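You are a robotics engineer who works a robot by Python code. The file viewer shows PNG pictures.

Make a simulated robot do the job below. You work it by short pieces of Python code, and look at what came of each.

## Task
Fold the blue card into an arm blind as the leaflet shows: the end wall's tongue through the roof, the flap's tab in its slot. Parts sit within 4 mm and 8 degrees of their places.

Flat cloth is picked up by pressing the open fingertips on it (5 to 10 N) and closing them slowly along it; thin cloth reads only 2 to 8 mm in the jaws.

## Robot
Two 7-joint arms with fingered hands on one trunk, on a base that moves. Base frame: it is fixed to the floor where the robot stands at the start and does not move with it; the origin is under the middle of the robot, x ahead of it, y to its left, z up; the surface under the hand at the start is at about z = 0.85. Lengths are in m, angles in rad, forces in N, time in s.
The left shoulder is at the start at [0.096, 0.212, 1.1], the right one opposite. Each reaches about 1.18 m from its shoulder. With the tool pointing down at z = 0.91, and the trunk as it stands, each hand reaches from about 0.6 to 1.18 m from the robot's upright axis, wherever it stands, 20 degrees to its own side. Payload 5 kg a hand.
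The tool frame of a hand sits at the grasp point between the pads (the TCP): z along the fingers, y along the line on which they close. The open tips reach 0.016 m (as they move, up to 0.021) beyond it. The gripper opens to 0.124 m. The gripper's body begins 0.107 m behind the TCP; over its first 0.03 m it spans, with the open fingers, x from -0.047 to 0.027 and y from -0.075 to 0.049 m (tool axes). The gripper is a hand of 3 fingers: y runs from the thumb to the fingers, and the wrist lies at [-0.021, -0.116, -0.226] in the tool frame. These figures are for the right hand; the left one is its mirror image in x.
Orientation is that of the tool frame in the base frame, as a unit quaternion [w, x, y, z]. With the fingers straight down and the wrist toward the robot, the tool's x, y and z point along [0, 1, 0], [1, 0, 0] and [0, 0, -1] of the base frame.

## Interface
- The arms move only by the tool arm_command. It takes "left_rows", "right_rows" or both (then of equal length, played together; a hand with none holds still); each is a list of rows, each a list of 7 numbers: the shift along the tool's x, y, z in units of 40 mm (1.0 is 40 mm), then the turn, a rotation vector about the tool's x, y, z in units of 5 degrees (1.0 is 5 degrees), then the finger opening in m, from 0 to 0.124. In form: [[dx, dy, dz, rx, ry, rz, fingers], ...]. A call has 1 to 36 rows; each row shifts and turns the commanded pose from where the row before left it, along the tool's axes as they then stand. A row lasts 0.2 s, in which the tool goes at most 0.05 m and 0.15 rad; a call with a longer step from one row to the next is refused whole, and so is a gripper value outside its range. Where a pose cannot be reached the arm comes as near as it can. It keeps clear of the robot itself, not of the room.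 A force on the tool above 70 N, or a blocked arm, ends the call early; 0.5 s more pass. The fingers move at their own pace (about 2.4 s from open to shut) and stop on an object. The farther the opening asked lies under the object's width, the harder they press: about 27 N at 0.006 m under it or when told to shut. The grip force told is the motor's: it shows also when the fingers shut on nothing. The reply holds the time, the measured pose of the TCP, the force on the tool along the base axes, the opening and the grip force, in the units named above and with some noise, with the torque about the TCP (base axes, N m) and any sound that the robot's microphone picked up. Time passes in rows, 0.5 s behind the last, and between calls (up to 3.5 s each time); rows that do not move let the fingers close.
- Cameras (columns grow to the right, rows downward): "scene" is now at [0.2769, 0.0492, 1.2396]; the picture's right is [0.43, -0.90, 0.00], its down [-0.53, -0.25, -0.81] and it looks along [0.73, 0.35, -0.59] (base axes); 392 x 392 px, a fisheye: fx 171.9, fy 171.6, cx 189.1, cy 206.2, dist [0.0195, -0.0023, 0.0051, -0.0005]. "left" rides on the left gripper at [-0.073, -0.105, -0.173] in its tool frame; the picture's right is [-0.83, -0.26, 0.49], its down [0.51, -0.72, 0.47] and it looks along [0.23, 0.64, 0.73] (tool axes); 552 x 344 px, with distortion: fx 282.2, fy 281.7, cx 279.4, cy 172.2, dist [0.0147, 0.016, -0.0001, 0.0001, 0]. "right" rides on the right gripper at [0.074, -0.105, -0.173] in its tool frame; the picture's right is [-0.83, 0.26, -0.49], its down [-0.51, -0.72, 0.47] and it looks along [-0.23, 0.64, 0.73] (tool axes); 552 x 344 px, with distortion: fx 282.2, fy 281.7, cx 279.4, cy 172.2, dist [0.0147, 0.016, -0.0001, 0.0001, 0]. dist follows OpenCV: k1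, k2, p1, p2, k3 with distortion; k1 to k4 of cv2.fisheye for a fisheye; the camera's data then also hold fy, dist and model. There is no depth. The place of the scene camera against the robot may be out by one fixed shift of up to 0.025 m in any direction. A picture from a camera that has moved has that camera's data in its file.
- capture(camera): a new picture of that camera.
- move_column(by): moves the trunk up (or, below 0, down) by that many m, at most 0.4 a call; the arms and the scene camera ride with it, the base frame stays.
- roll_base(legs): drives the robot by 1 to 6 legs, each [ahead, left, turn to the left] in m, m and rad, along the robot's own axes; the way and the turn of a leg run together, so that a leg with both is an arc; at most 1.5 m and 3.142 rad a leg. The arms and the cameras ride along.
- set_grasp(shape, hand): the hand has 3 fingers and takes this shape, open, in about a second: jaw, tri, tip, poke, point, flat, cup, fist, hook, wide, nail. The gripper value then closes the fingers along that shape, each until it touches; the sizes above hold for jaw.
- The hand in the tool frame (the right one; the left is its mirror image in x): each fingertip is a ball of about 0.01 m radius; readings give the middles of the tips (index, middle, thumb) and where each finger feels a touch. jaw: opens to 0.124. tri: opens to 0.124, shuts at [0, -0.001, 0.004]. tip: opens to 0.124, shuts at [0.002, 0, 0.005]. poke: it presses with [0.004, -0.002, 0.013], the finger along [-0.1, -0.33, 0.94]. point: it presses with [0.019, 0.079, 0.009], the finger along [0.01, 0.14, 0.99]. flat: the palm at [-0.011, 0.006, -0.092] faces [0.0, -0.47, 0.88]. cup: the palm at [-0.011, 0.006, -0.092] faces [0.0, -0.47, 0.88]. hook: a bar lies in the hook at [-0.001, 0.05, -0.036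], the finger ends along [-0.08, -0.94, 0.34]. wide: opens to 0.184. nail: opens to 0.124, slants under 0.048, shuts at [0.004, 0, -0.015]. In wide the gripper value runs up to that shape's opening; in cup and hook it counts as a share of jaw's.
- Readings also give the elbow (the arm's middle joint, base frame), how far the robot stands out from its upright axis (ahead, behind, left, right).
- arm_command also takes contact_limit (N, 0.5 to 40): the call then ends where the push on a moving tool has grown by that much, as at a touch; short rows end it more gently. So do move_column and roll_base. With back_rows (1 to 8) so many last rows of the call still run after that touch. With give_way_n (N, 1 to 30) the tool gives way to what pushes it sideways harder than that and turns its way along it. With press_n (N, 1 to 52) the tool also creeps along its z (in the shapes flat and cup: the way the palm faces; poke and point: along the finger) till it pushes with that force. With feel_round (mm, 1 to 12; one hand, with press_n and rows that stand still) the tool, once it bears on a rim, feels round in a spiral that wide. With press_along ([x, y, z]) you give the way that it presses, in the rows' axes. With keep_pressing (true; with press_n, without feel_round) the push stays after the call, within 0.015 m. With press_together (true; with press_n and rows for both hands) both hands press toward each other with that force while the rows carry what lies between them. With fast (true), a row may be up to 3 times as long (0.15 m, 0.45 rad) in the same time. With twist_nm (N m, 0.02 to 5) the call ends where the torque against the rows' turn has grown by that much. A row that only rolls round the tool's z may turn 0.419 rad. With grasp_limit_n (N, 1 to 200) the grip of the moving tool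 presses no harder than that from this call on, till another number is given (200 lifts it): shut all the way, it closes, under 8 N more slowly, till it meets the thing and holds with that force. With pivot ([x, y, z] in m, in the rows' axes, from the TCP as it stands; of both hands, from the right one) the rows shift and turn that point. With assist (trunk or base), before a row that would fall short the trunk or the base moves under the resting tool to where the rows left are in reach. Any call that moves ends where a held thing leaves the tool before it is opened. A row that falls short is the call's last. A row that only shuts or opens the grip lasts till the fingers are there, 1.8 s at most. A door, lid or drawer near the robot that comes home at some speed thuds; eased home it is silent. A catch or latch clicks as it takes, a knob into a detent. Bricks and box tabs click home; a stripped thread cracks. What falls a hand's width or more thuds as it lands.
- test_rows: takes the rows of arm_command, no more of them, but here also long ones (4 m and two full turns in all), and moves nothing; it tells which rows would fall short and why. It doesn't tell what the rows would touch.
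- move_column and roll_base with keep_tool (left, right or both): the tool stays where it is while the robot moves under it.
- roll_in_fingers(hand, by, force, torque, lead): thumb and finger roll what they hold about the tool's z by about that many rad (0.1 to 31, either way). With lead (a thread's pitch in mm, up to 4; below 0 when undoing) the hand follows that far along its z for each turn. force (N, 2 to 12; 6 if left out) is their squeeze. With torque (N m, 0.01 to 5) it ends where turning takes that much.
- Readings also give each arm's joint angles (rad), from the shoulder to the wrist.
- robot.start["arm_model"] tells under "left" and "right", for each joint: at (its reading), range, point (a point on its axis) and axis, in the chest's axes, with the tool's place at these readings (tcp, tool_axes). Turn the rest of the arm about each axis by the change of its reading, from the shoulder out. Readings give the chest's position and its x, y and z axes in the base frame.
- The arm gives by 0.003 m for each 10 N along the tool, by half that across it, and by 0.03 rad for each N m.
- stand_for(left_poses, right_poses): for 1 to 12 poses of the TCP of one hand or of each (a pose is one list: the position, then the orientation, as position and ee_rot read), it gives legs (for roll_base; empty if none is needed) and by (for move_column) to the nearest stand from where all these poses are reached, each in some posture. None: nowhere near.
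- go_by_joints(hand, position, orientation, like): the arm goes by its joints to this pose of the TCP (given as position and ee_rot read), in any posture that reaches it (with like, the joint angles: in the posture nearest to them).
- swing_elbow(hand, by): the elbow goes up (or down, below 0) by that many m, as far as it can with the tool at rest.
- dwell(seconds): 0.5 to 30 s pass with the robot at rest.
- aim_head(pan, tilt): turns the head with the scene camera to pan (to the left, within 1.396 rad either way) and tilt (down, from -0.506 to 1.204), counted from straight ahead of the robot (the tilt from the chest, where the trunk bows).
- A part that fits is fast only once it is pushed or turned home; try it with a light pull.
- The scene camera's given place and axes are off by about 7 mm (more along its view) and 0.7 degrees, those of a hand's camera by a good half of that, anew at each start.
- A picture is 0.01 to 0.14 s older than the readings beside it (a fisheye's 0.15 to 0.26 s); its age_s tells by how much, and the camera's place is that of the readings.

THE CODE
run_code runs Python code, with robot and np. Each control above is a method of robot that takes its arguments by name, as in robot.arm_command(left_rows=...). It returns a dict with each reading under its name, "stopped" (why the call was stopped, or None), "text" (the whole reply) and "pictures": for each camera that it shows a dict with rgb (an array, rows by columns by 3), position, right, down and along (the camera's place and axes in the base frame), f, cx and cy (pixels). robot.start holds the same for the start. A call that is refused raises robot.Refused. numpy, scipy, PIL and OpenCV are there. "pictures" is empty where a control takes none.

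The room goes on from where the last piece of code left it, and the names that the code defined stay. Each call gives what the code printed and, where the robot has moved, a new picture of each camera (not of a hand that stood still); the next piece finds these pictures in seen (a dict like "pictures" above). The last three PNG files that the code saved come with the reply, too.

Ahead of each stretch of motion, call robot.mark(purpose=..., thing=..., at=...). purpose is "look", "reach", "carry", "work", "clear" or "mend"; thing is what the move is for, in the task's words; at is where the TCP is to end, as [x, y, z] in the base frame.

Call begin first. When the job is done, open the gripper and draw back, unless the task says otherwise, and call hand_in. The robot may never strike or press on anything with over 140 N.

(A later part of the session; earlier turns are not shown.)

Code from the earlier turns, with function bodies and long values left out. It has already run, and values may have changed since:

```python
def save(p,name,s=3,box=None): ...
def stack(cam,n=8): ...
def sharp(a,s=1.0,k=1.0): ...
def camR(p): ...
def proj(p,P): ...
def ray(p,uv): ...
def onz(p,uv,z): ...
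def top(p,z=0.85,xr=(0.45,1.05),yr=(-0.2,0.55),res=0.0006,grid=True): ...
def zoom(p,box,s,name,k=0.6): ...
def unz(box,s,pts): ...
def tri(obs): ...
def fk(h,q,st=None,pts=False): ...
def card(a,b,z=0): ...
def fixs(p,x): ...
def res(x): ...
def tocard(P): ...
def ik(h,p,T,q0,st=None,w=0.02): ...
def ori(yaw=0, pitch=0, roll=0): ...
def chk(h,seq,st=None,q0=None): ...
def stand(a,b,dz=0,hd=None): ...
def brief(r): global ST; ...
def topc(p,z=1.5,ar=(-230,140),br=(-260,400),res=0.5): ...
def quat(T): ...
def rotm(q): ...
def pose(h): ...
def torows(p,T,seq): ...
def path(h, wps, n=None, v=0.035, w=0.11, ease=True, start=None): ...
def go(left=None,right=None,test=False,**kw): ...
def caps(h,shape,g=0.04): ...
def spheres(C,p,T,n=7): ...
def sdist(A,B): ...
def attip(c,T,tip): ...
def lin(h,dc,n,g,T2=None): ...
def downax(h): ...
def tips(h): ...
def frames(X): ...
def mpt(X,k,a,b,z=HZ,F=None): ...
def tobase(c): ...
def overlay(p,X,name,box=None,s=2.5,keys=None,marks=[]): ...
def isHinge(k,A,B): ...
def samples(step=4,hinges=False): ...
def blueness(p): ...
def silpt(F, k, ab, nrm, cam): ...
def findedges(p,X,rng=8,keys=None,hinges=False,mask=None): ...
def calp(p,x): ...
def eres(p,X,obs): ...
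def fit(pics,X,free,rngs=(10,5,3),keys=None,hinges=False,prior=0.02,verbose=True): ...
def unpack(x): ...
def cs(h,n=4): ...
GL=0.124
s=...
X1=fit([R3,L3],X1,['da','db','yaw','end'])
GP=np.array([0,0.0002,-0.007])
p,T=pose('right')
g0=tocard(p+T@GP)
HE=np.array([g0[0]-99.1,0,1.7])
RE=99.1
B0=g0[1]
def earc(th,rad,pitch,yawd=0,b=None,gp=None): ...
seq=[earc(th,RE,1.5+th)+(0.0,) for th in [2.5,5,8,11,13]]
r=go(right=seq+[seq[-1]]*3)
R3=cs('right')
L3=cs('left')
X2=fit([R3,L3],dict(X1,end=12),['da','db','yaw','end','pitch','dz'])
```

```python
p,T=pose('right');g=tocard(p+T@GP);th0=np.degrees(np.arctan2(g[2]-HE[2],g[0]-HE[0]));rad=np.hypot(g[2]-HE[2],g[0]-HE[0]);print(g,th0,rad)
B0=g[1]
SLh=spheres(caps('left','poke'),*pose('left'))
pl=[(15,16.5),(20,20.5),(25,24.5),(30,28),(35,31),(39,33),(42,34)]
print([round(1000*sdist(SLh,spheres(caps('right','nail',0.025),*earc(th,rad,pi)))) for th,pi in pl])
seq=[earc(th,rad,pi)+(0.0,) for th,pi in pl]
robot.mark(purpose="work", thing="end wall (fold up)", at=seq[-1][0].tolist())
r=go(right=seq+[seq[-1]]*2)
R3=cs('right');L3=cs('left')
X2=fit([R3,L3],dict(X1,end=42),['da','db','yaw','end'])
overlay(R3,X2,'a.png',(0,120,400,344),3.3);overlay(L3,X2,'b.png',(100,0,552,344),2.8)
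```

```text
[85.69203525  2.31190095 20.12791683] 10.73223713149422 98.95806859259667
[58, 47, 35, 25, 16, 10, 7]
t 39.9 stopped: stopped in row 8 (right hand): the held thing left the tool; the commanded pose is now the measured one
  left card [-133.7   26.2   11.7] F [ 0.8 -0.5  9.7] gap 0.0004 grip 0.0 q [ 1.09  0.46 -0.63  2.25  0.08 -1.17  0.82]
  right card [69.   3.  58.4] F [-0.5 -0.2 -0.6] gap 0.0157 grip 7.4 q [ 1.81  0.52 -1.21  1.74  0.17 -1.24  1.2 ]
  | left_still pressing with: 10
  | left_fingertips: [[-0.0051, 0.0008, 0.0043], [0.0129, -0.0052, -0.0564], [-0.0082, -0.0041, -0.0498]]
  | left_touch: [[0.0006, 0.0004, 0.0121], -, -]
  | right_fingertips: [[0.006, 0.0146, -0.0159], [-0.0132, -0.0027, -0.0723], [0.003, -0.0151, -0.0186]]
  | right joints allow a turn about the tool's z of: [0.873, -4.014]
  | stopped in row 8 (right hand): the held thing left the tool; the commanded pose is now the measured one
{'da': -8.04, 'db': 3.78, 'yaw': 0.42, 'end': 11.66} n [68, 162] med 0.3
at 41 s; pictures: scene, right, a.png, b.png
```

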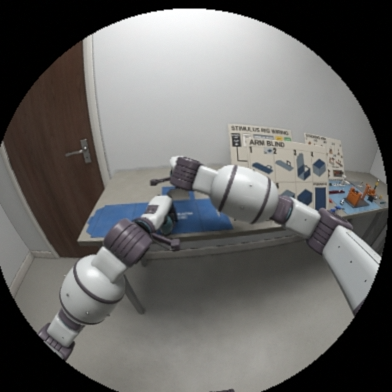

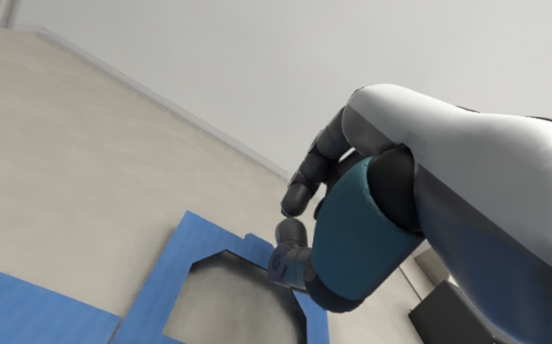

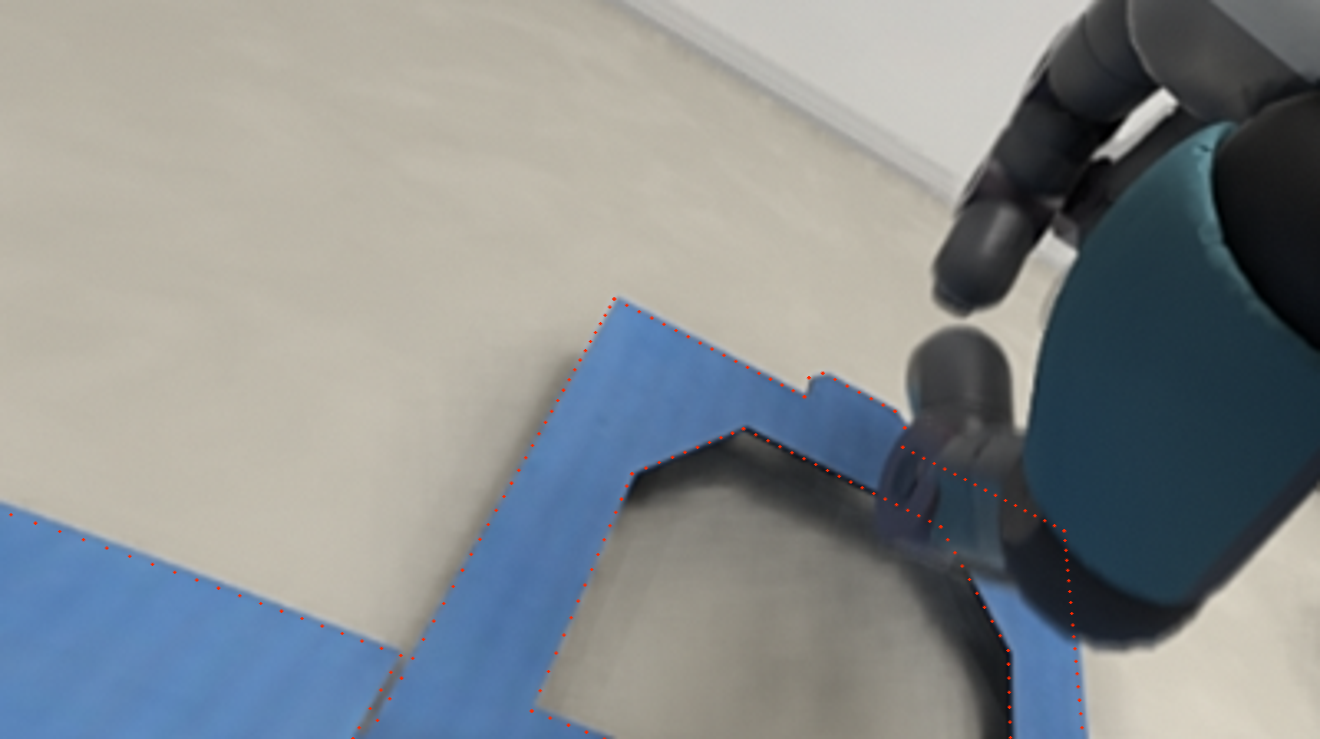

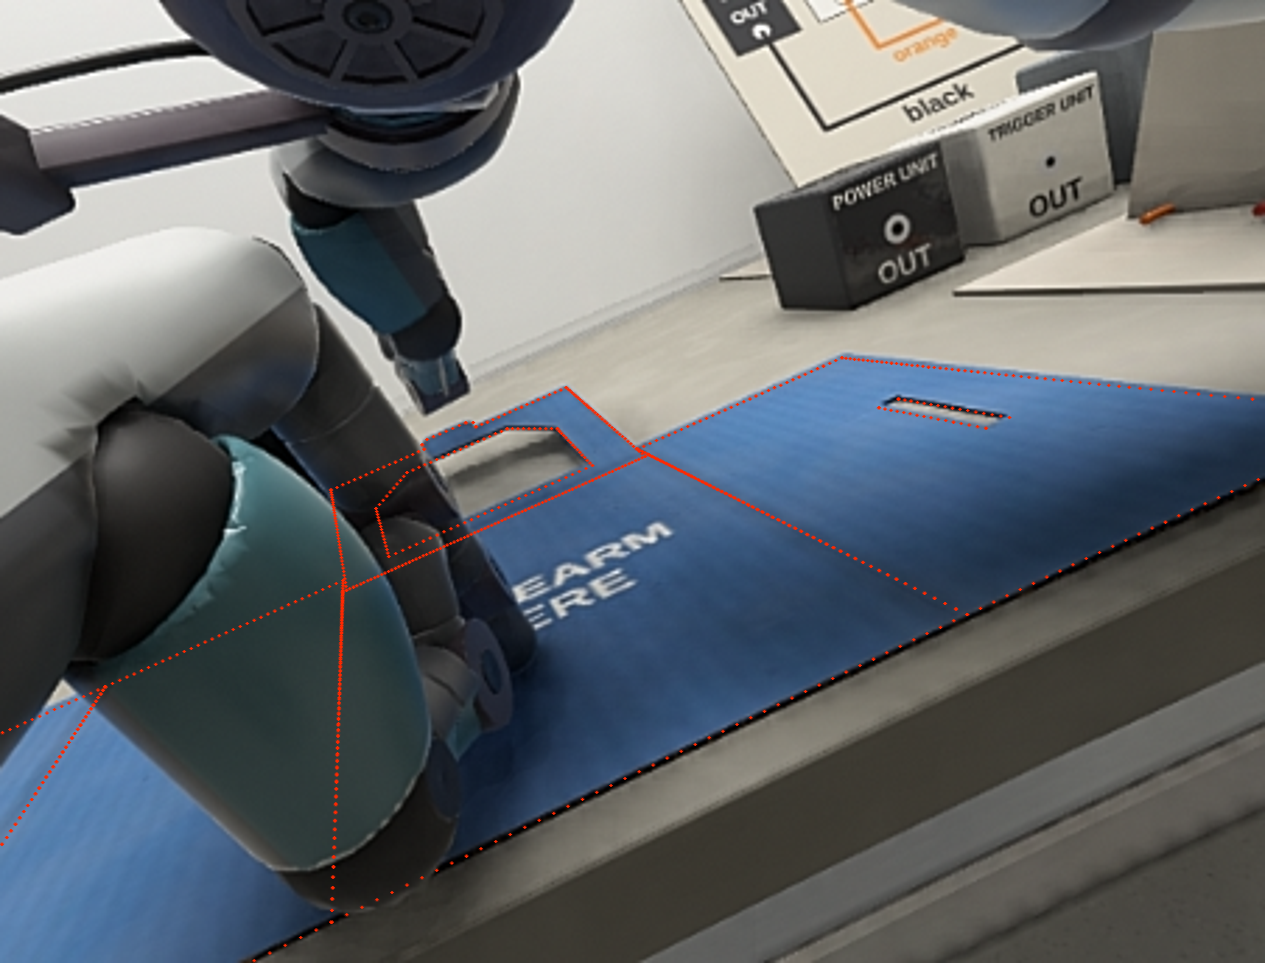

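```python
X1=dict(X2);HE=mpt(X1,'floor',-2,0);HE[0]-=0.7;print(HE)
sr=path('right',[(card(84,1,42),ori(0,12,0),0.045),(card(86.5,1,18),ori(0,2,0),0.045),(card(86.5,1,-1),ori(0,0,0),0.045)],n=11)
# the fingers need about a second to open: the hand is still above the bar until then
print([tuple(np.round(tocard(s[0]))) for s in sr])
robot.mark(purpose="mend", thing="end wall (finger behind its tongue)", at=sr[-1][0].tolist())
r=go(right=sr,grasp_limit_n=200);print(tips('right'))
R3=cs('right');L3=cs('left')
X2=fit([R3,L3],X1,['da','db','yaw','end'])
overlay(R3,X2,'a.png',(150,120,400,344),4.5,marks=tips('right'));overlay(L3,X2,'b.png',(200,80,400,240),6)
```

```text
[-10.74112797   4.43081436   1.73840324]
[(np.float64(71.0), np.float64(3.0), np.float64(58.0)), (np.float64(73.0), np.float64(2.0), np.float64(57.0)), (np.float64(76.0), np.float64(2.0), np.float64(56.0)), (np.float64(79.0), np.float64(2.0), np.float64(53.0)), (np.float64(81.0), np.float64(1.0), np.float64(49.0)), (np.float64(83.0), np.float64(1.0), np.float64(44.0)), (np.float64(85.0), np.float64(1.0), np.float64(38.0)), (np.float64(86.0), np.float64(1.0), np.float64(30.0)), (np.float64(86.0), np.float64(1.0), np.float64(21.0)), (np.float64(86.0), np.float64(1.0), np.float64(12.0)), (np.float64(86.0), np.float64(1.0), np.float64(-1.0))]
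t 43.4 stopped: None
  left card [-132.2   25.1   11.3] F [ 4.3  0.1 11.8] gap 0.0004 grip 0.0 q [ 1.09  0.46 -0.63  2.24  0.08 -1.17  0.82]
  right card [87.1 -0.  -1. ] F [ 0.6  0.1 -0.4] gap 0.044 grip 0.0 q [ 1.89  0.38 -1.15  1.36  0.74 -1.37  0.87]
  | left_still pressing with: 10
  | left_fingertips: [[-0.0048, -0.0004, 0.003], [0.0129, -0.0052, -0.0564], [-0.0082, -0.0041, -0.0498]]
  | left_touch: [[0.0019, 0.0005, 0.0124], -, -]
  | right_fingertips: [[0.0038, 0.0312, -0.0145], [-0.013, -0.0042, -0.0569], [0.0031, -0.0334, -0.0164]]
  | right joints allow a turn about the tool's z of: [1.745, -1.745]
[[118.3   3.8  13.6]
 [ 82.7 -13.2  55.9]
 [ 53.7   3.   15.3]]
{'da': -9.06, 'db': 4.24, 'yaw': 0.35, 'end': 10.8} n [60, 165] med 0.45
at 43 s; pictures: scene, right, a.png, b.png
```

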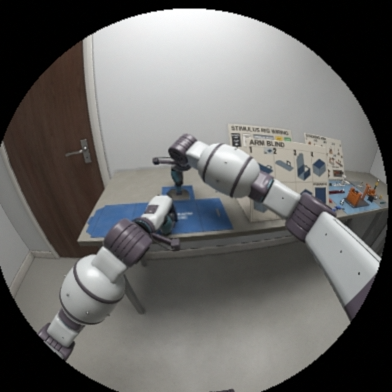

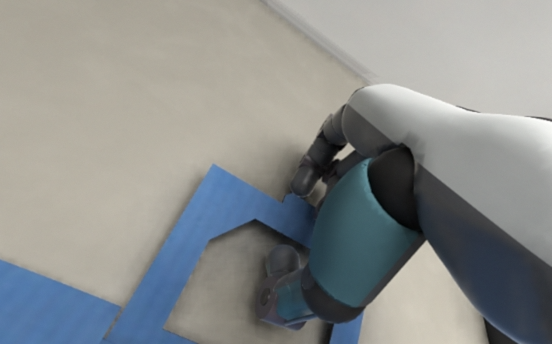

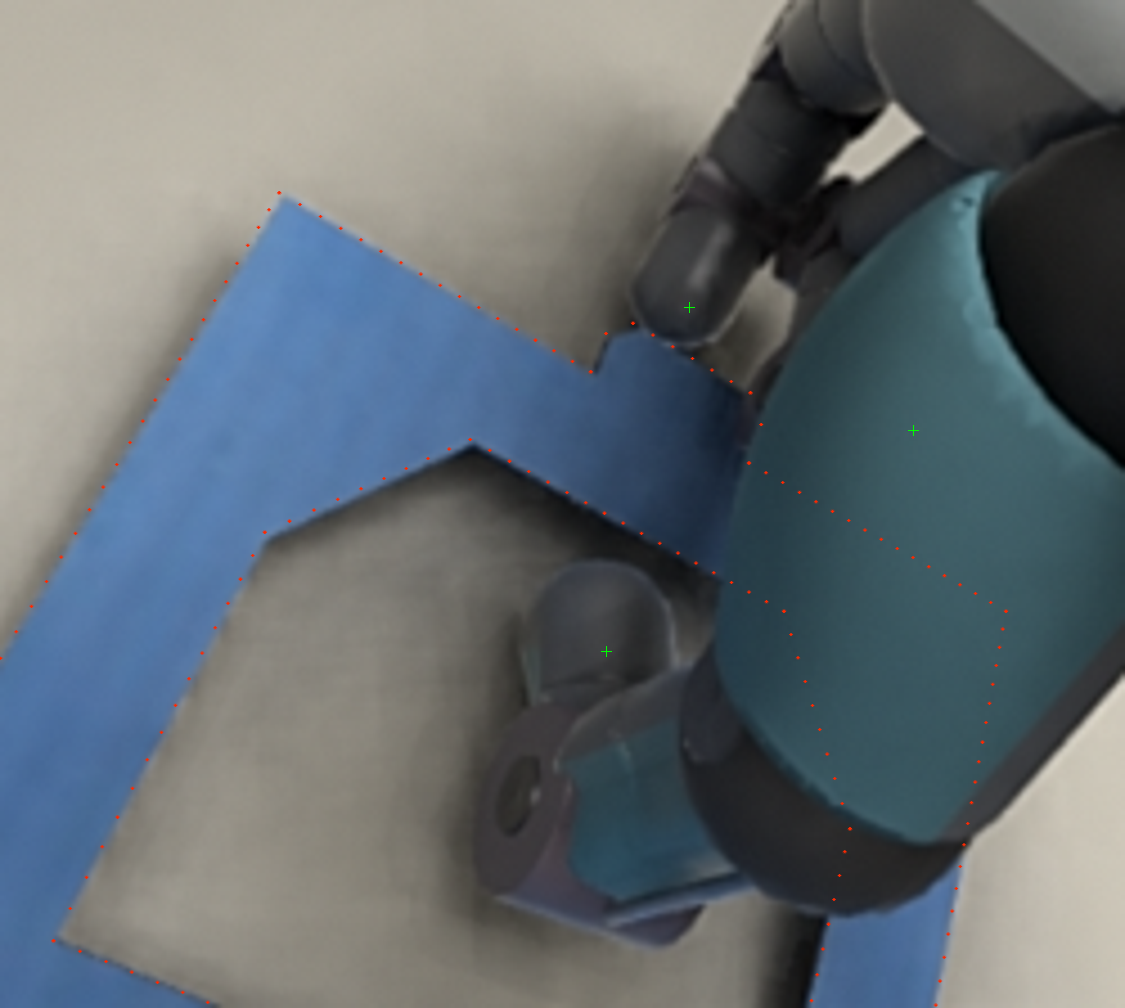

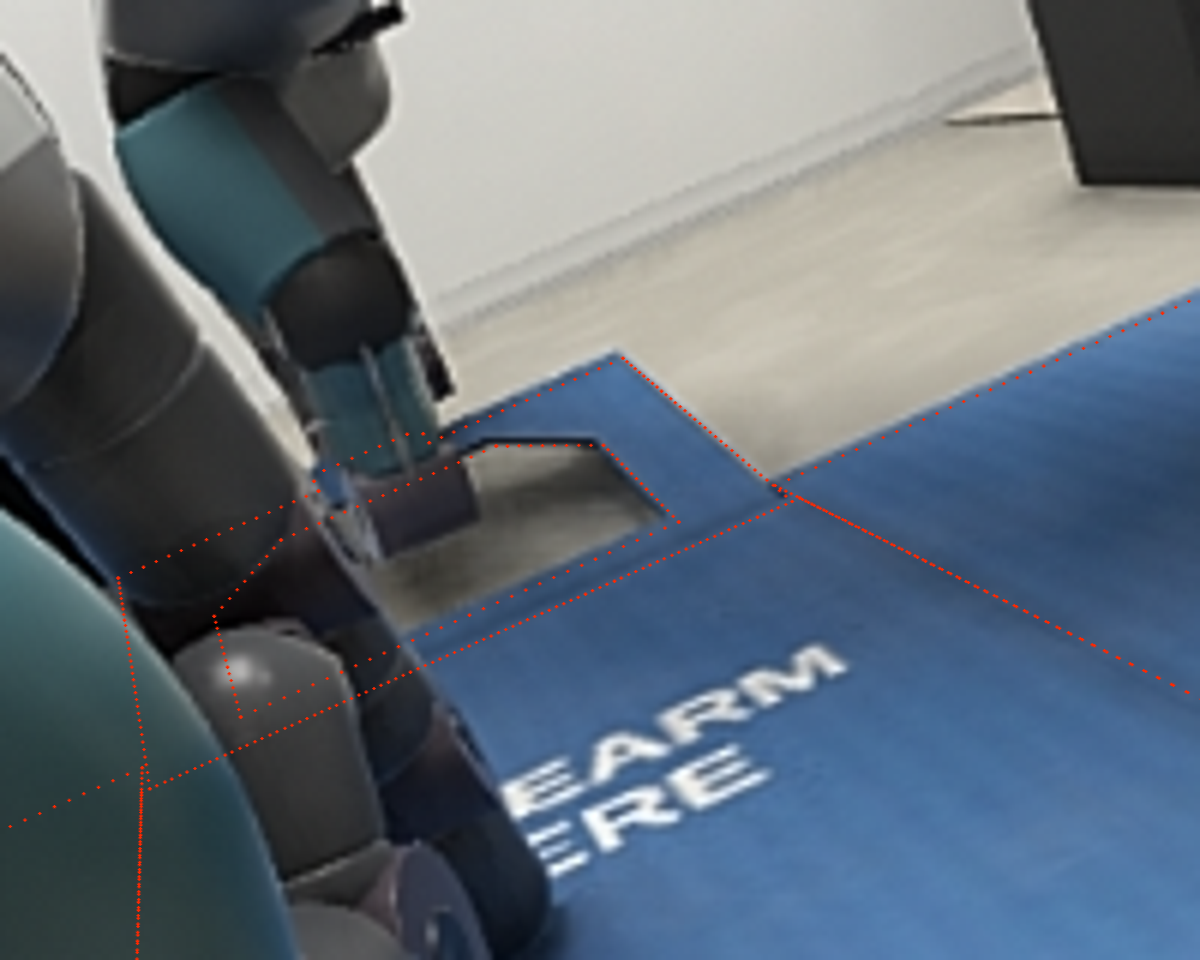

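```python
IDX=np.array([0.0033,0.0315,-0.0147]);HE=np.array([-11.2,4.5,1.7])
def epush(phi,rad,yawd=0,pitch=0):
    t=np.radians(phi);T=ori(yawd,pitch,0);return attip((HE[0]+rad*np.cos(t),HE[1],HE[2]+rad*np.sin(t)),T,IDX),T,0.045
SLh=spheres(caps('left','poke'),*pose('left'))
for yw in (0,15,30):
    print(yw,[round(1000*sdist(SLh,spheres(caps('right','nail',0.045),*epush(ph,100,yw)[:2]))) for ph in (60,85,97,110)])
pl=[(5,123,0),(5.3,116,0),(7,111,0),(11,107,0),(17,104,0),(25,102,2),(34,101,5),(44,100,8),(54,100,11),(64,100,14),(74,100,17),(83,100,19),(90,100,20),(95,100,20),(97,100,20)]
seq=[epush(*a) for a in pl]
robot.mark(purpose="work", thing="end wall (fold up)", at=seq[-1][0].tolist())
r=go(right=seq+[seq[-1]]*3);print(tips('right'))
R3=cs('right');L3=cs('left')
X2=fit([L3],dict(X1,end=103),['da','db','yaw','end'])
overlay(R3,X2,'a.png',marks=tips('right'));overlay(L3,X2,'b.png',(150,0,450,240),4)
```

```text
0 [76, 44, 29, 16]
15 [88, 60, 47, 34]
30 [101, 80, 65, 50]
t 47.2 stopped: None
  left card [-133.3   26.4   16. ] F [ 1.4 -0.3 11.2] gap 0.0004 grip 0.1 q [ 1.09  0.46 -0.62  2.24  0.09 -1.18  0.82]
  right card [-51.4  -8.8  88.1] F [0.6 0.1 0.6] gap 0.0438 grip 0.0 q [ 1.9   0.58 -1.07  1.79  0.97 -1.47  0.7 ]
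  | left_mean force: [1.68, -0.89, 10.57]
  | left_still pressing with: 10
  | left_fingertips: [[-0.006, -0.0079, -0.0008], [0.0129, -0.0052, -0.0564], [-0.0082, -0.0041, -0.0498]]
  | left_touch: [[0.0011, -0.0075, 0.0101], -, -]
  | right_mean force: [0.35, -0.1, 0.15]
  | right_fingertips: [[0.0031, 0.0314, -0.0152], [-0.013, -0.0042, -0.0569], [0.0031, -0.0334, -0.0164]]
  | right_touch: [[0.0055, 0.0238, -0.0145], -, -]
  | right joints allow a turn about the tool's z of: [2.793, -3.316]
[[-23.    4.9 103.3]
 [-51.  -22.4 145. ]
 [-83.9 -17.3 104.5]]
{'da': -16.02, 'db': 3.18, 'yaw': 0.08, 'end': 89.65} n [179] med 0.31
at 47 s; pictures: scene, right, a.png, b.png
```

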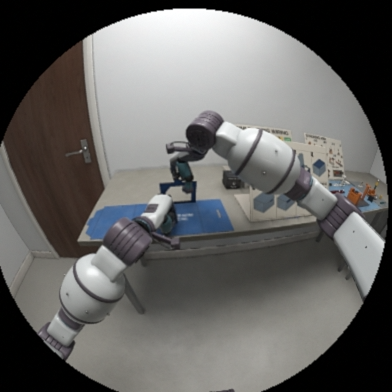

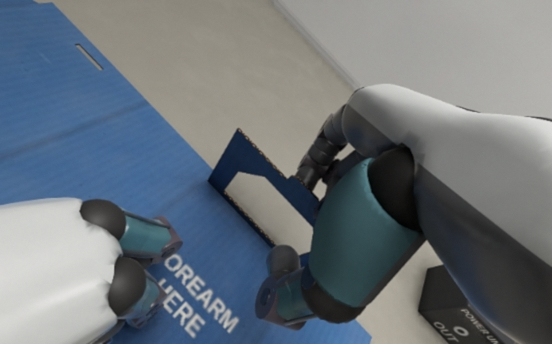

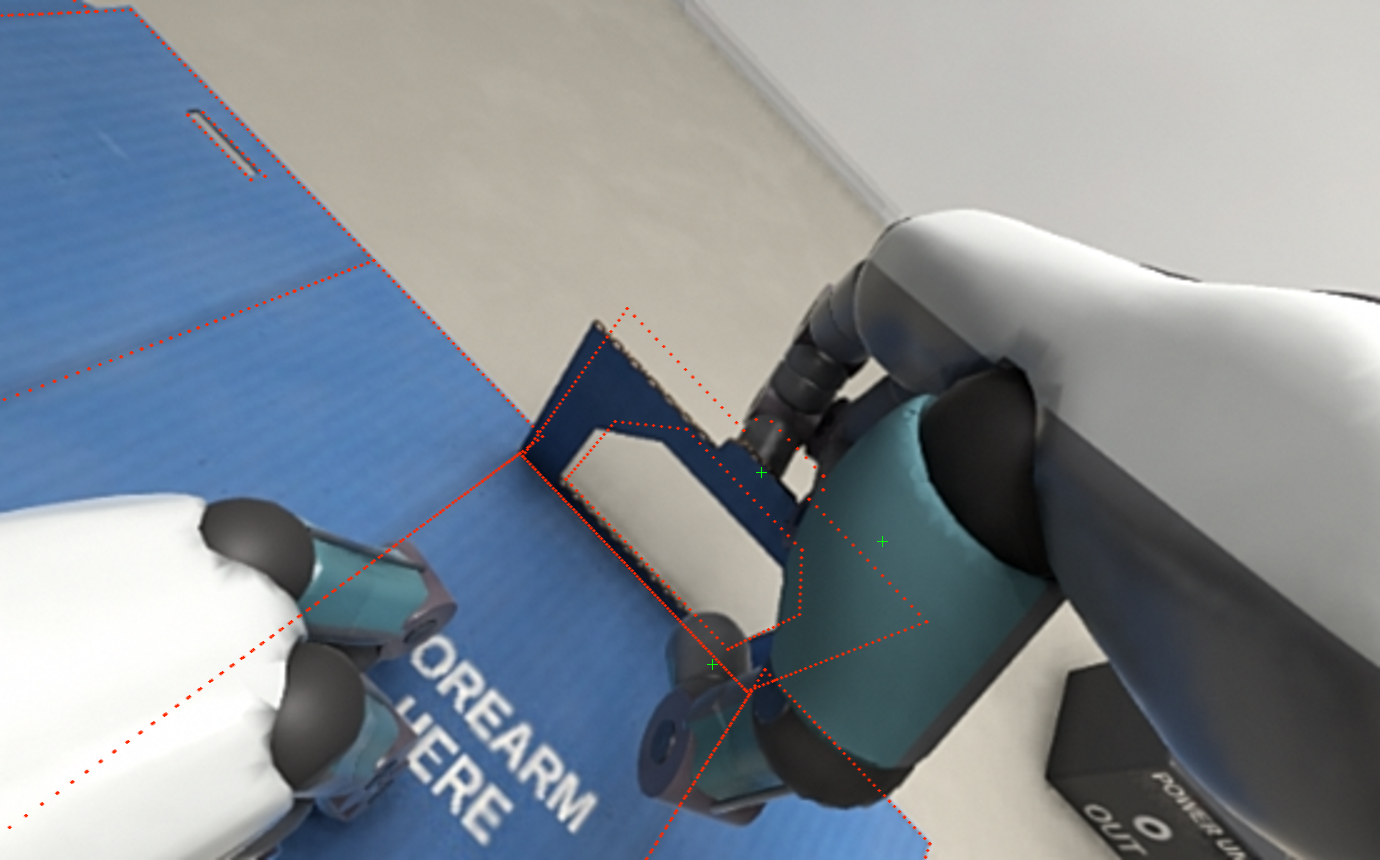

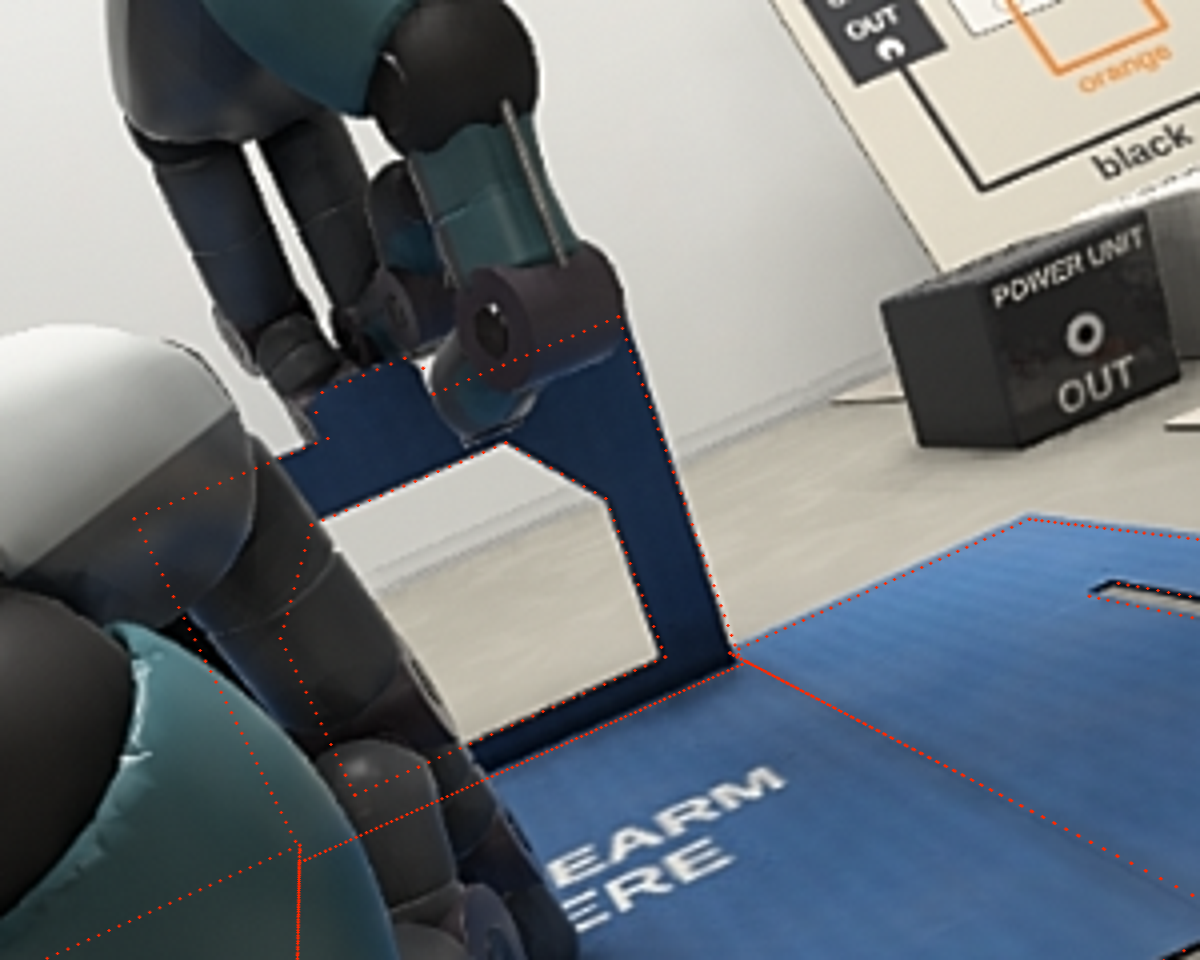

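```python
X2=fit([R3],dict(X2,end=98),['da','db','yaw','end'])
X1=dict(X2);HE=mpt(X1,'floor',-2,0);print(HE)
p,T=pose('right');g=tips('right')[0];phi0=np.degrees(np.arctan2(g[2]-HE[2],g[0]-HE[0]));print(phi0,X1['end']-phi0);OFF=X1['end']-phi0
seq=[epush(ph,100,20) for ph in (phi0+(106-OFF-phi0)*0.5,106-OFF)]
robot.mark(purpose="work", thing="end wall (fold up)", at=seq[-1][0].tolist())
r=go(right=seq+[seq[-1]]*1)
R3=cs('right',2);XM=fit([R3],dict(X1,end=106),['da','db','yaw','end'])
seq=[epush(ph,100,20) for ph in (96,89,82,76,73)]
r=go(right=seq)
R3=cs('right');X2=fit([R3],dict(X1,end=88),['da','db','yaw','end'])
overlay(R3,X2,'a.png',(50,0,400,344),3.3,marks=tips('right'))
```

```text
{'da': -16.14, 'db': 5.65, 'yaw': -0.01, 'end': 96.97} n [136] med 0.1
[-18.13925659   5.62619395   1.73840324]
92.74008819210802 4.23084552171575
t 48.0 stopped: None
  left card [-133.3   26.4   16. ] F [ 0.9 -0.6 11. ] gap 0.0004 grip 0.1 q [ 1.09  0.46 -0.62  2.25  0.09 -1.18  0.82]
  right card [-67.   -8.3  81.6] F [ 1.1 -0.1  0.4] gap 0.0451 grip 0.0 q [ 1.9   0.6  -1.08  1.83  0.97 -1.47  0.73]
  | left_still pressing with: 10
  | left_fingertips: [[-0.006, -0.0079, -0.0008], [0.0129, -0.0052, -0.0564], [-0.0082, -0.0041, -0.0498]]
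  | left_touch: [[0.0011, -0.0077, 0.0104], -, -]
  | right_fingertips: [[0.0034, 0.033, -0.0152], [-0.013, -0.0042, -0.0569], [0.0031, -0.0334, -0.0164]]
  | right_touch: [[0.0062, 0.0247, -0.0121], -, -]
  | right joints allow a turn about the tool's z of: [2.443, -3.491]
{'da': -17.0, 'db': 6.05, 'yaw': -0.08, 'end': 105.46} n [132] med 0.12
t 49.4 stopped: None
  left card [-133.6   24.4   14. ] F [ 0.1 -2.6  8.7] gap 0.0004 grip 0.0 q [ 1.09  0.46 -0.62  2.25  0.09 -1.18  0.82]
  right card [-16.7  -7.5  84.7] F [0.4 0.  0.5] gap 0.0447 grip 0.1 q [ 1.92  0.55 -1.07  1.69  0.97 -1.43  0.64]
  | left_still pressing with: 10
  | left_fingertips: [[-0.006, -0.0079, -0.0008], [0.0129, -0.0052, -0.0564], [-0.0077, -0.0049, -0.0498]]
  | left_touch: [[0.0009, -0.0062, 0.0109], -, -]
  | right_fingertips: [[0.0033, 0.0322, -0.0145], [-0.013, -0.0042, -0.0569], [0.0031, -0.0334, -0.0164]]
  | right joints allow a turn about the tool's z of: [2.793, -3.142]
{'da': -18.5, 'db': 3.49, 'yaw': -0.26, 'end': 77.04} n [167] med 0.13
at 50 s; pictures: scene, right, a.png
```

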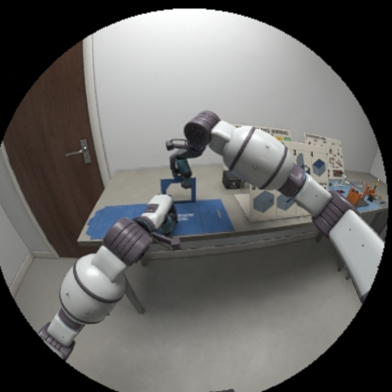

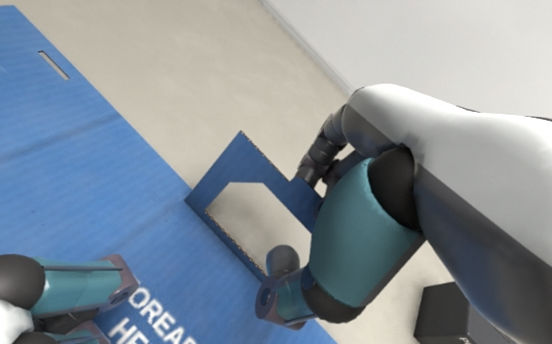

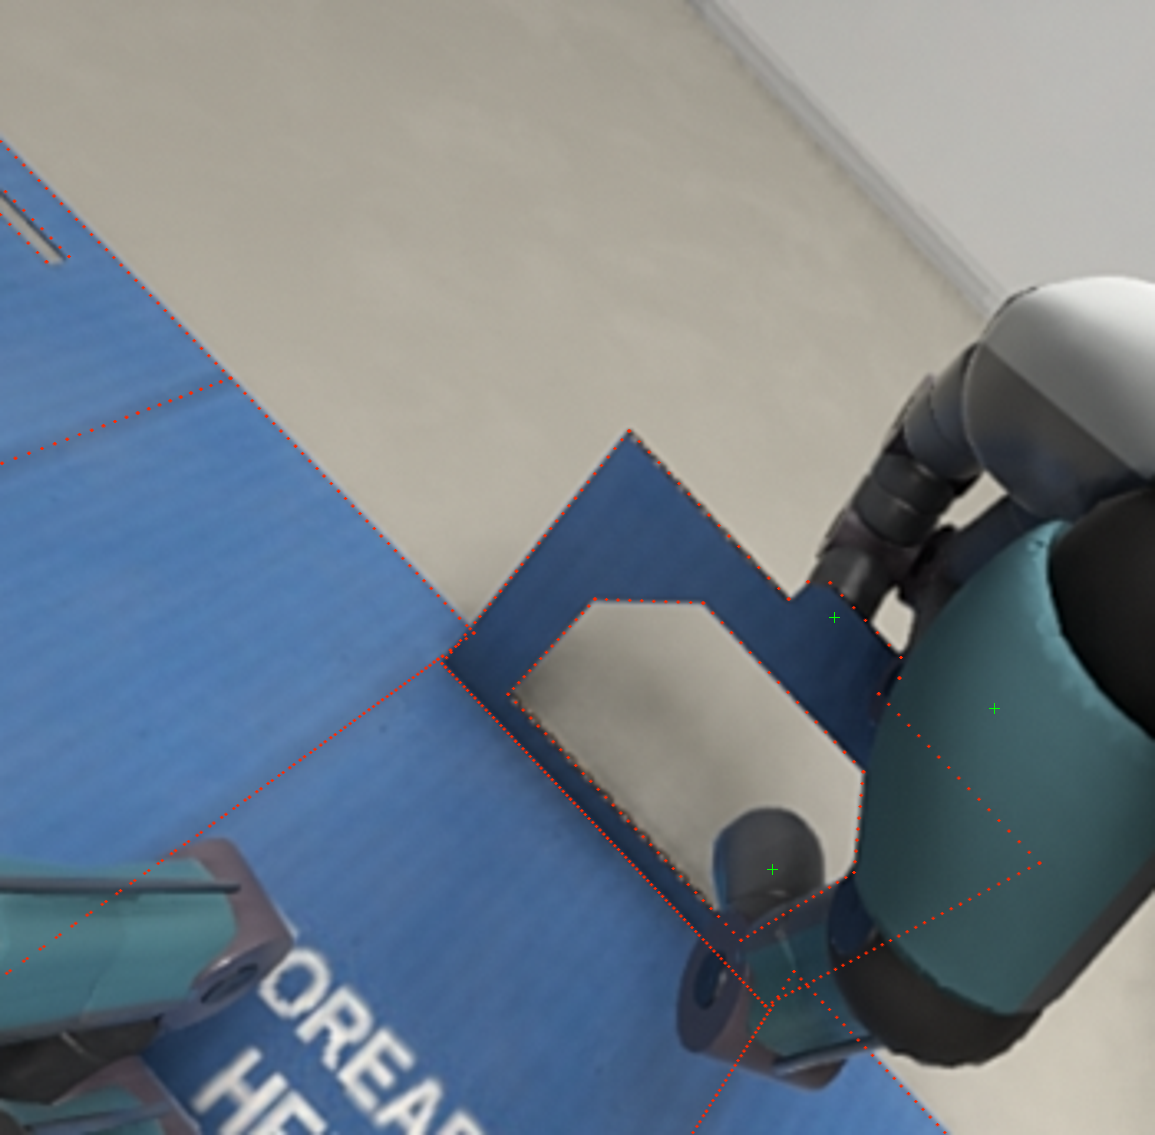

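```python
X1=dict(X2);HE=mpt(X1,'floor',-2,0);print(HE)
SLh=spheres(caps('left','poke'),*pose('left'))
print([round(1000*sdist(SLh,spheres(caps('right','nail',0.045),*epush(114,100,yw,-3)[:2]))) for yw in (20,28,35)])
seq=[epush(ph,100,yw,pi) for ph,yw,pi in ((79,21,0),(88,23,0),(97,25,-1),(105,27,-2),(111,28,-3),(114,28,-3))]
robot.mark(purpose="work", thing="end wall (overfold)", at=seq[-1][0].tolist())
r=go(right=seq+[seq[-1]]*1)
R3=cs('right',2);XM=fit([R3],dict(X1,end=118),['da','db','yaw','end'])
seq=[epush(ph,100,yw,pi) for ph,yw,pi in ((109,28,-3),(100,26,-2),(91,24,-1),(83,22,0),(78,21,0),(76,20,0))]
r=go(right=seq)
R3=cs('right');X2=fit([R3],dict(X1,end=88),['da','db','yaw','end'])
overlay(R3,X2,'a.png',(50,0,400,344),3.3,marks=tips('right'))
```

```text
[-20.50275929   3.09333214   1.73840324]
[33, 42, 49]
t 51.2 stopped: None
  left card [-133.7   24.8   14. ] F [-0.2 -2.6 10.2] gap 0.0004 grip 0.1 q [ 1.09  0.46 -0.62  2.25  0.09 -1.18  0.82]
  right card [-88.6 -16.7  81.6] F [ 0.3 -0.7  0.7] gap 0.0443 grip 0.0 q [ 1.89  0.62 -1.05  1.85  1.08 -1.47  0.59]
  | left_still pressing with: 10
  | left_fingertips: [[-0.006, -0.0079, -0.0008], [0.0129, -0.0052, -0.0564], [-0.0077, -0.0049, -0.0498]]
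  | left_touch: [[0.0014, -0.0073, 0.0104], -, -]
  | right_fingertips: [[0.0036, 0.0327, -0.0144], [-0.013, -0.0042, -0.0569], [0.0031, -0.0334, -0.0164]]
  | right_touch: [[0.0085, 0.0278, -0.0044], -, -]
  | right joints allow a turn about the tool's z of: [2.793, -3.316]
{'da': -17.26, 'db': 4.17, 'yaw': -0.47, 'end': 120.84} n [100] med 0.11
t 52.8 stopped: None
  left card [-133.7   24.9   14. ] F [-0.8 -1.5 10.2] gap 0.0004 grip 0.0 q [ 1.09  0.46 -0.62  2.25  0.09 -1.18  0.82]
  right card [-24.7  -9.9  85. ] F [ 0.  -1.6  0.2] gap 0.0442 grip 0.0 q [ 1.92  0.56 -1.07  1.71  0.97 -1.44  0.66]
  | left_still pressing with: 10
  | left_fingertips: [[-0.006, -0.0079, -0.0008], [0.0129, -0.0052, -0.0564], [-0.0081, -0.0049, -0.0503]]
  | left_touch: [[0.0008, -0.0066, 0.01], -, -]
  | right_fingertips: [[0.0027, 0.0318, -0.0153], [-0.013, -0.0042, -0.0569], [0.0031, -0.0334, -0.0164]]
  | right_touch: [-, [-0.0075, 0.0198, -0.0303], -]
  | right joints allow a turn about the tool's z of: [2.618, -3.142]
{'da': -18.15, 'db': 4.44, 'yaw': -0.45, 'end': 82.08} n [162] med 0.12
at 53 s; pictures: scene, right, a.png
```

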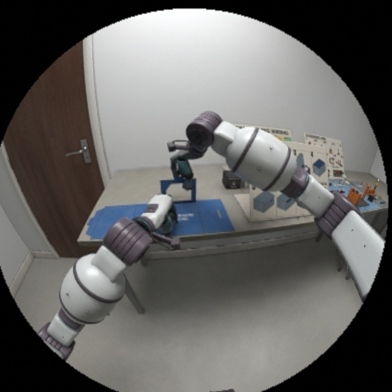

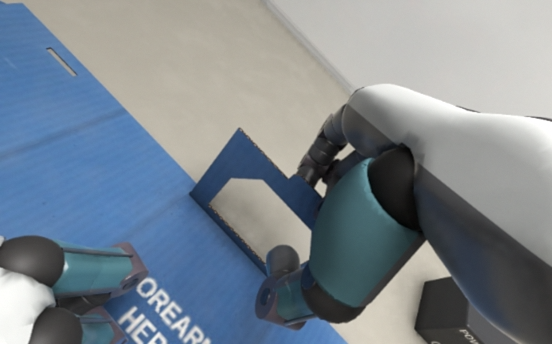

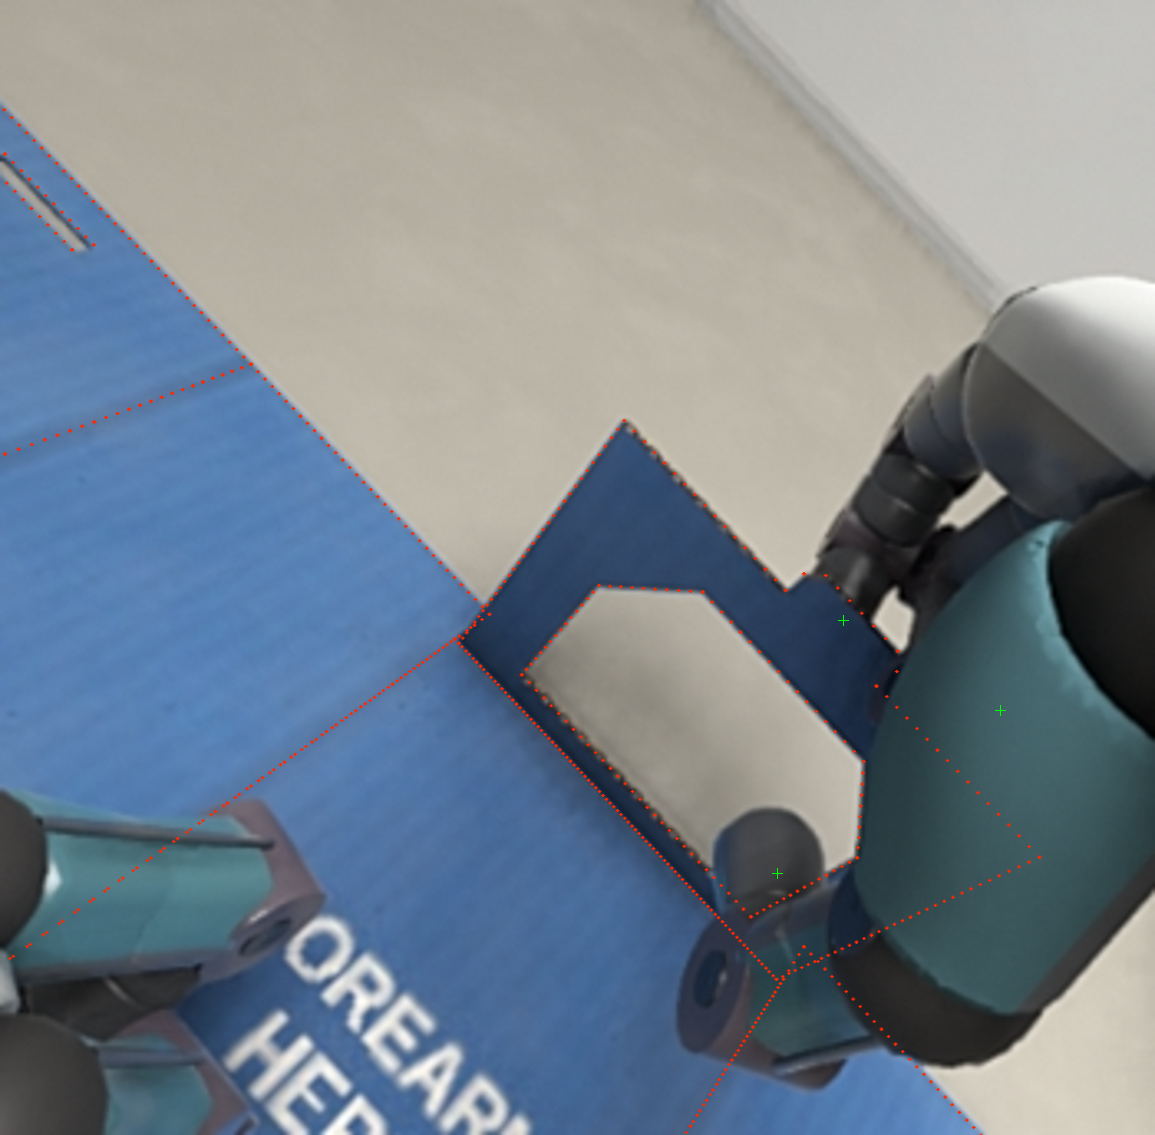

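```python
seq=lin('right',(12,0,7),3,0.045)
robot.mark(purpose="work", thing="end wall (ease off)", at=seq[-1][0].tolist())
r=go(right=seq);print(tips('right'))
R3=cs('right');X2=fit([R3],dict(X1,end=80),['da','db','yaw','end'])
overlay(R3,X2,'a.png',(50,0,400,344),3.3,marks=tips('right'))
```

```text
t 53.7 stopped: None
  left card [-133.5   25.    14. ] F [ 0.1 -1.2 10.2] gap 0.0004 grip 0.1 q [ 1.09  0.46 -0.62  2.25  0.09 -1.18  0.82]
  right card [-12.3  -9.6  90.3] F [0.  0.2 0.3] gap 0.0442 grip 0.1 q [ 1.92  0.54 -1.07  1.67  0.98 -1.43  0.63]
  | left_still pressing with: 10
  | left_fingertips: [[-0.006, -0.0079, -0.0008], [0.0129, -0.0052, -0.0564], [-0.0081, -0.0049, -0.0503]]
  | left_touch: [[0.0008, -0.0079, 0.0098], -, -]
  | right_fingertips: [[0.0027, 0.0318, -0.0153], [-0.013, -0.0042, -0.0569], [0.0031, -0.0334, -0.0164]]
  | right joints allow a turn about the tool's z of: [2.793, -3.142]
[[ 16.7   3.8 105.6]
 [-11.9 -23.2 147.2]
 [-44.8 -18.  106.7]]
{'da': -17.51, 'db': 3.95, 'yaw': -0.33, 'end': 78.27} n [168] med 0.13
at 54 s; pictures: scene, right, a.png
```

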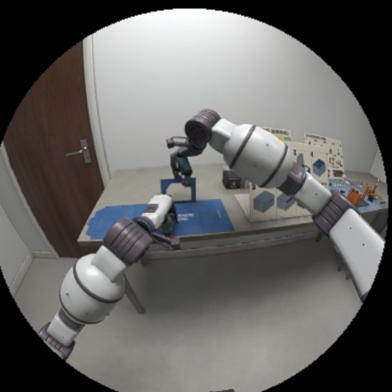

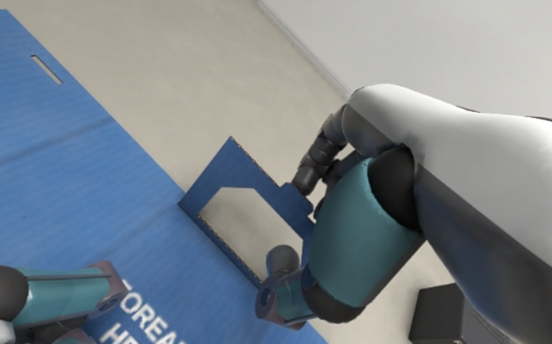

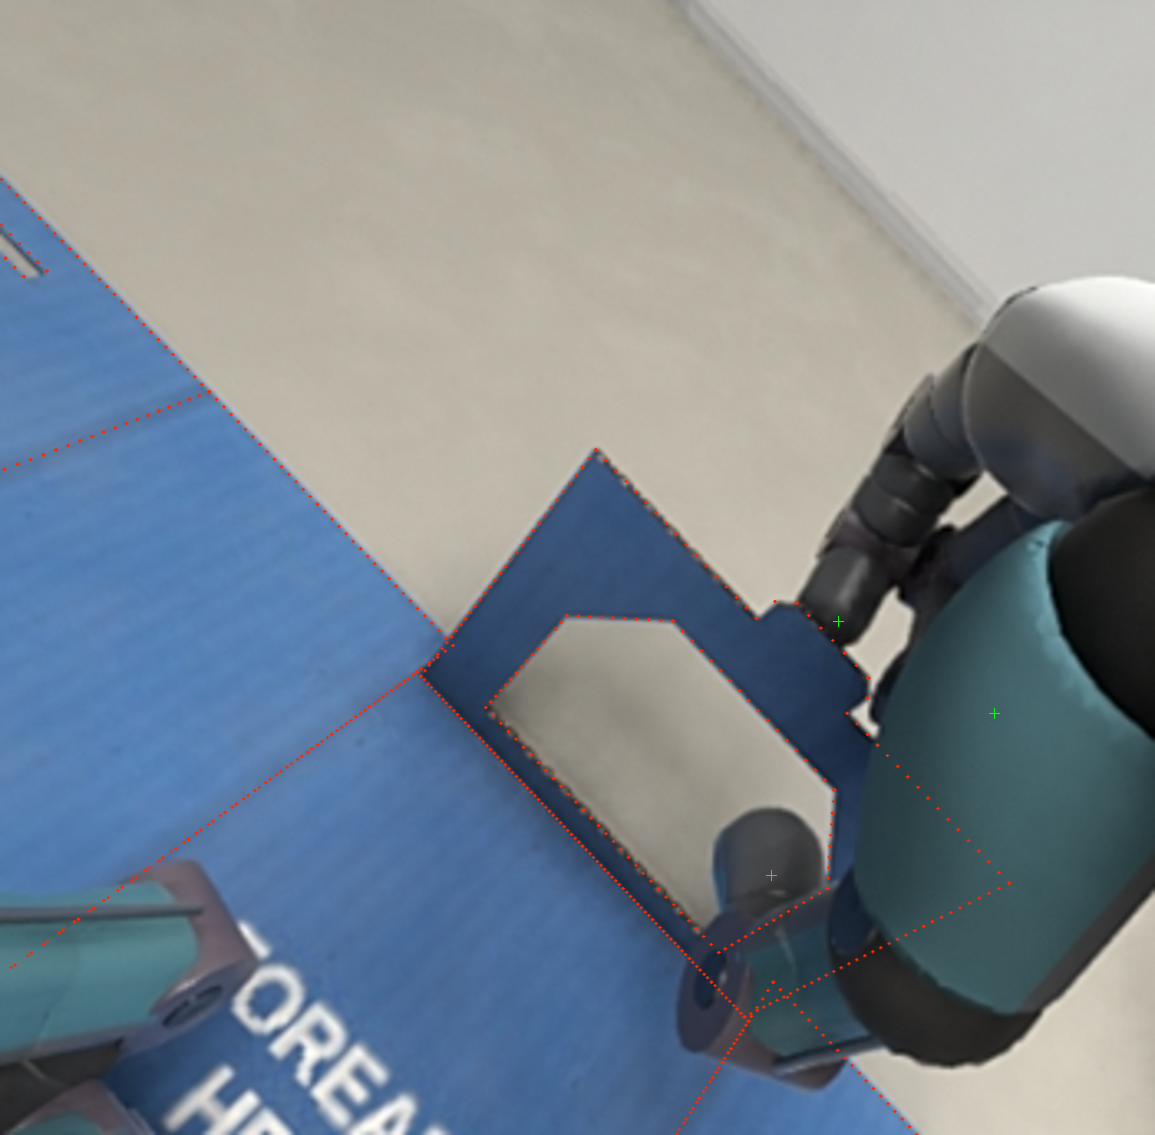

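```python
X1=dict(X2);HE=mpt(X1,'floor',-2,0);print(HE)
L3=cs('left')
d=ray(R3,[50+205/3.3,935/3.3])[0];o=np.array(R3['position'])
for z in (45,55,65,75): print(z,np.round(tocard(o+d*((0.85+z/1000-o[2])/d[2]))))
d=ray(L3,[257,172])[0];o=np.array(L3['position'])
for t in (0.17,0.19,0.21): print(t,np.round(tocard(o+d*t)))
print('tongue tip at 137',mpt(dict(X1,end=137),'end',112,11),'corner',mpt(dict(X1,end=137),'end',101,30))
SLh=spheres(caps('left','poke'),*pose('left'))
print([round(1000*sdist(SLh,spheres(caps('right','nail',0.045),*epush(129,100,yw,-5)[:2]))) for yw in (28,35,45,55)])
overlay(L3,dict(X1,end=137),'a.png',(100,0,450,300),3.3,keys=['end'])
```

```text
[-19.5100548    3.44726305   1.73840324]
45 [-106.   49.   45.]
55 [-107.   48.   55.]
65 [-109.   47.   65.]
75 [-110.   45.   75.]
0.17 [-158.   18.   67.]
0.19 [-139.   18.   62.]
0.21 [-119.   18.   58.]
tongue tip at 137 [-102.81959353   14.92760816   79.48621629] corner [-94.66532995  33.88092587  71.98423433]
[36, 39, 40, 40]
at 54 s; pictures: a.png
```

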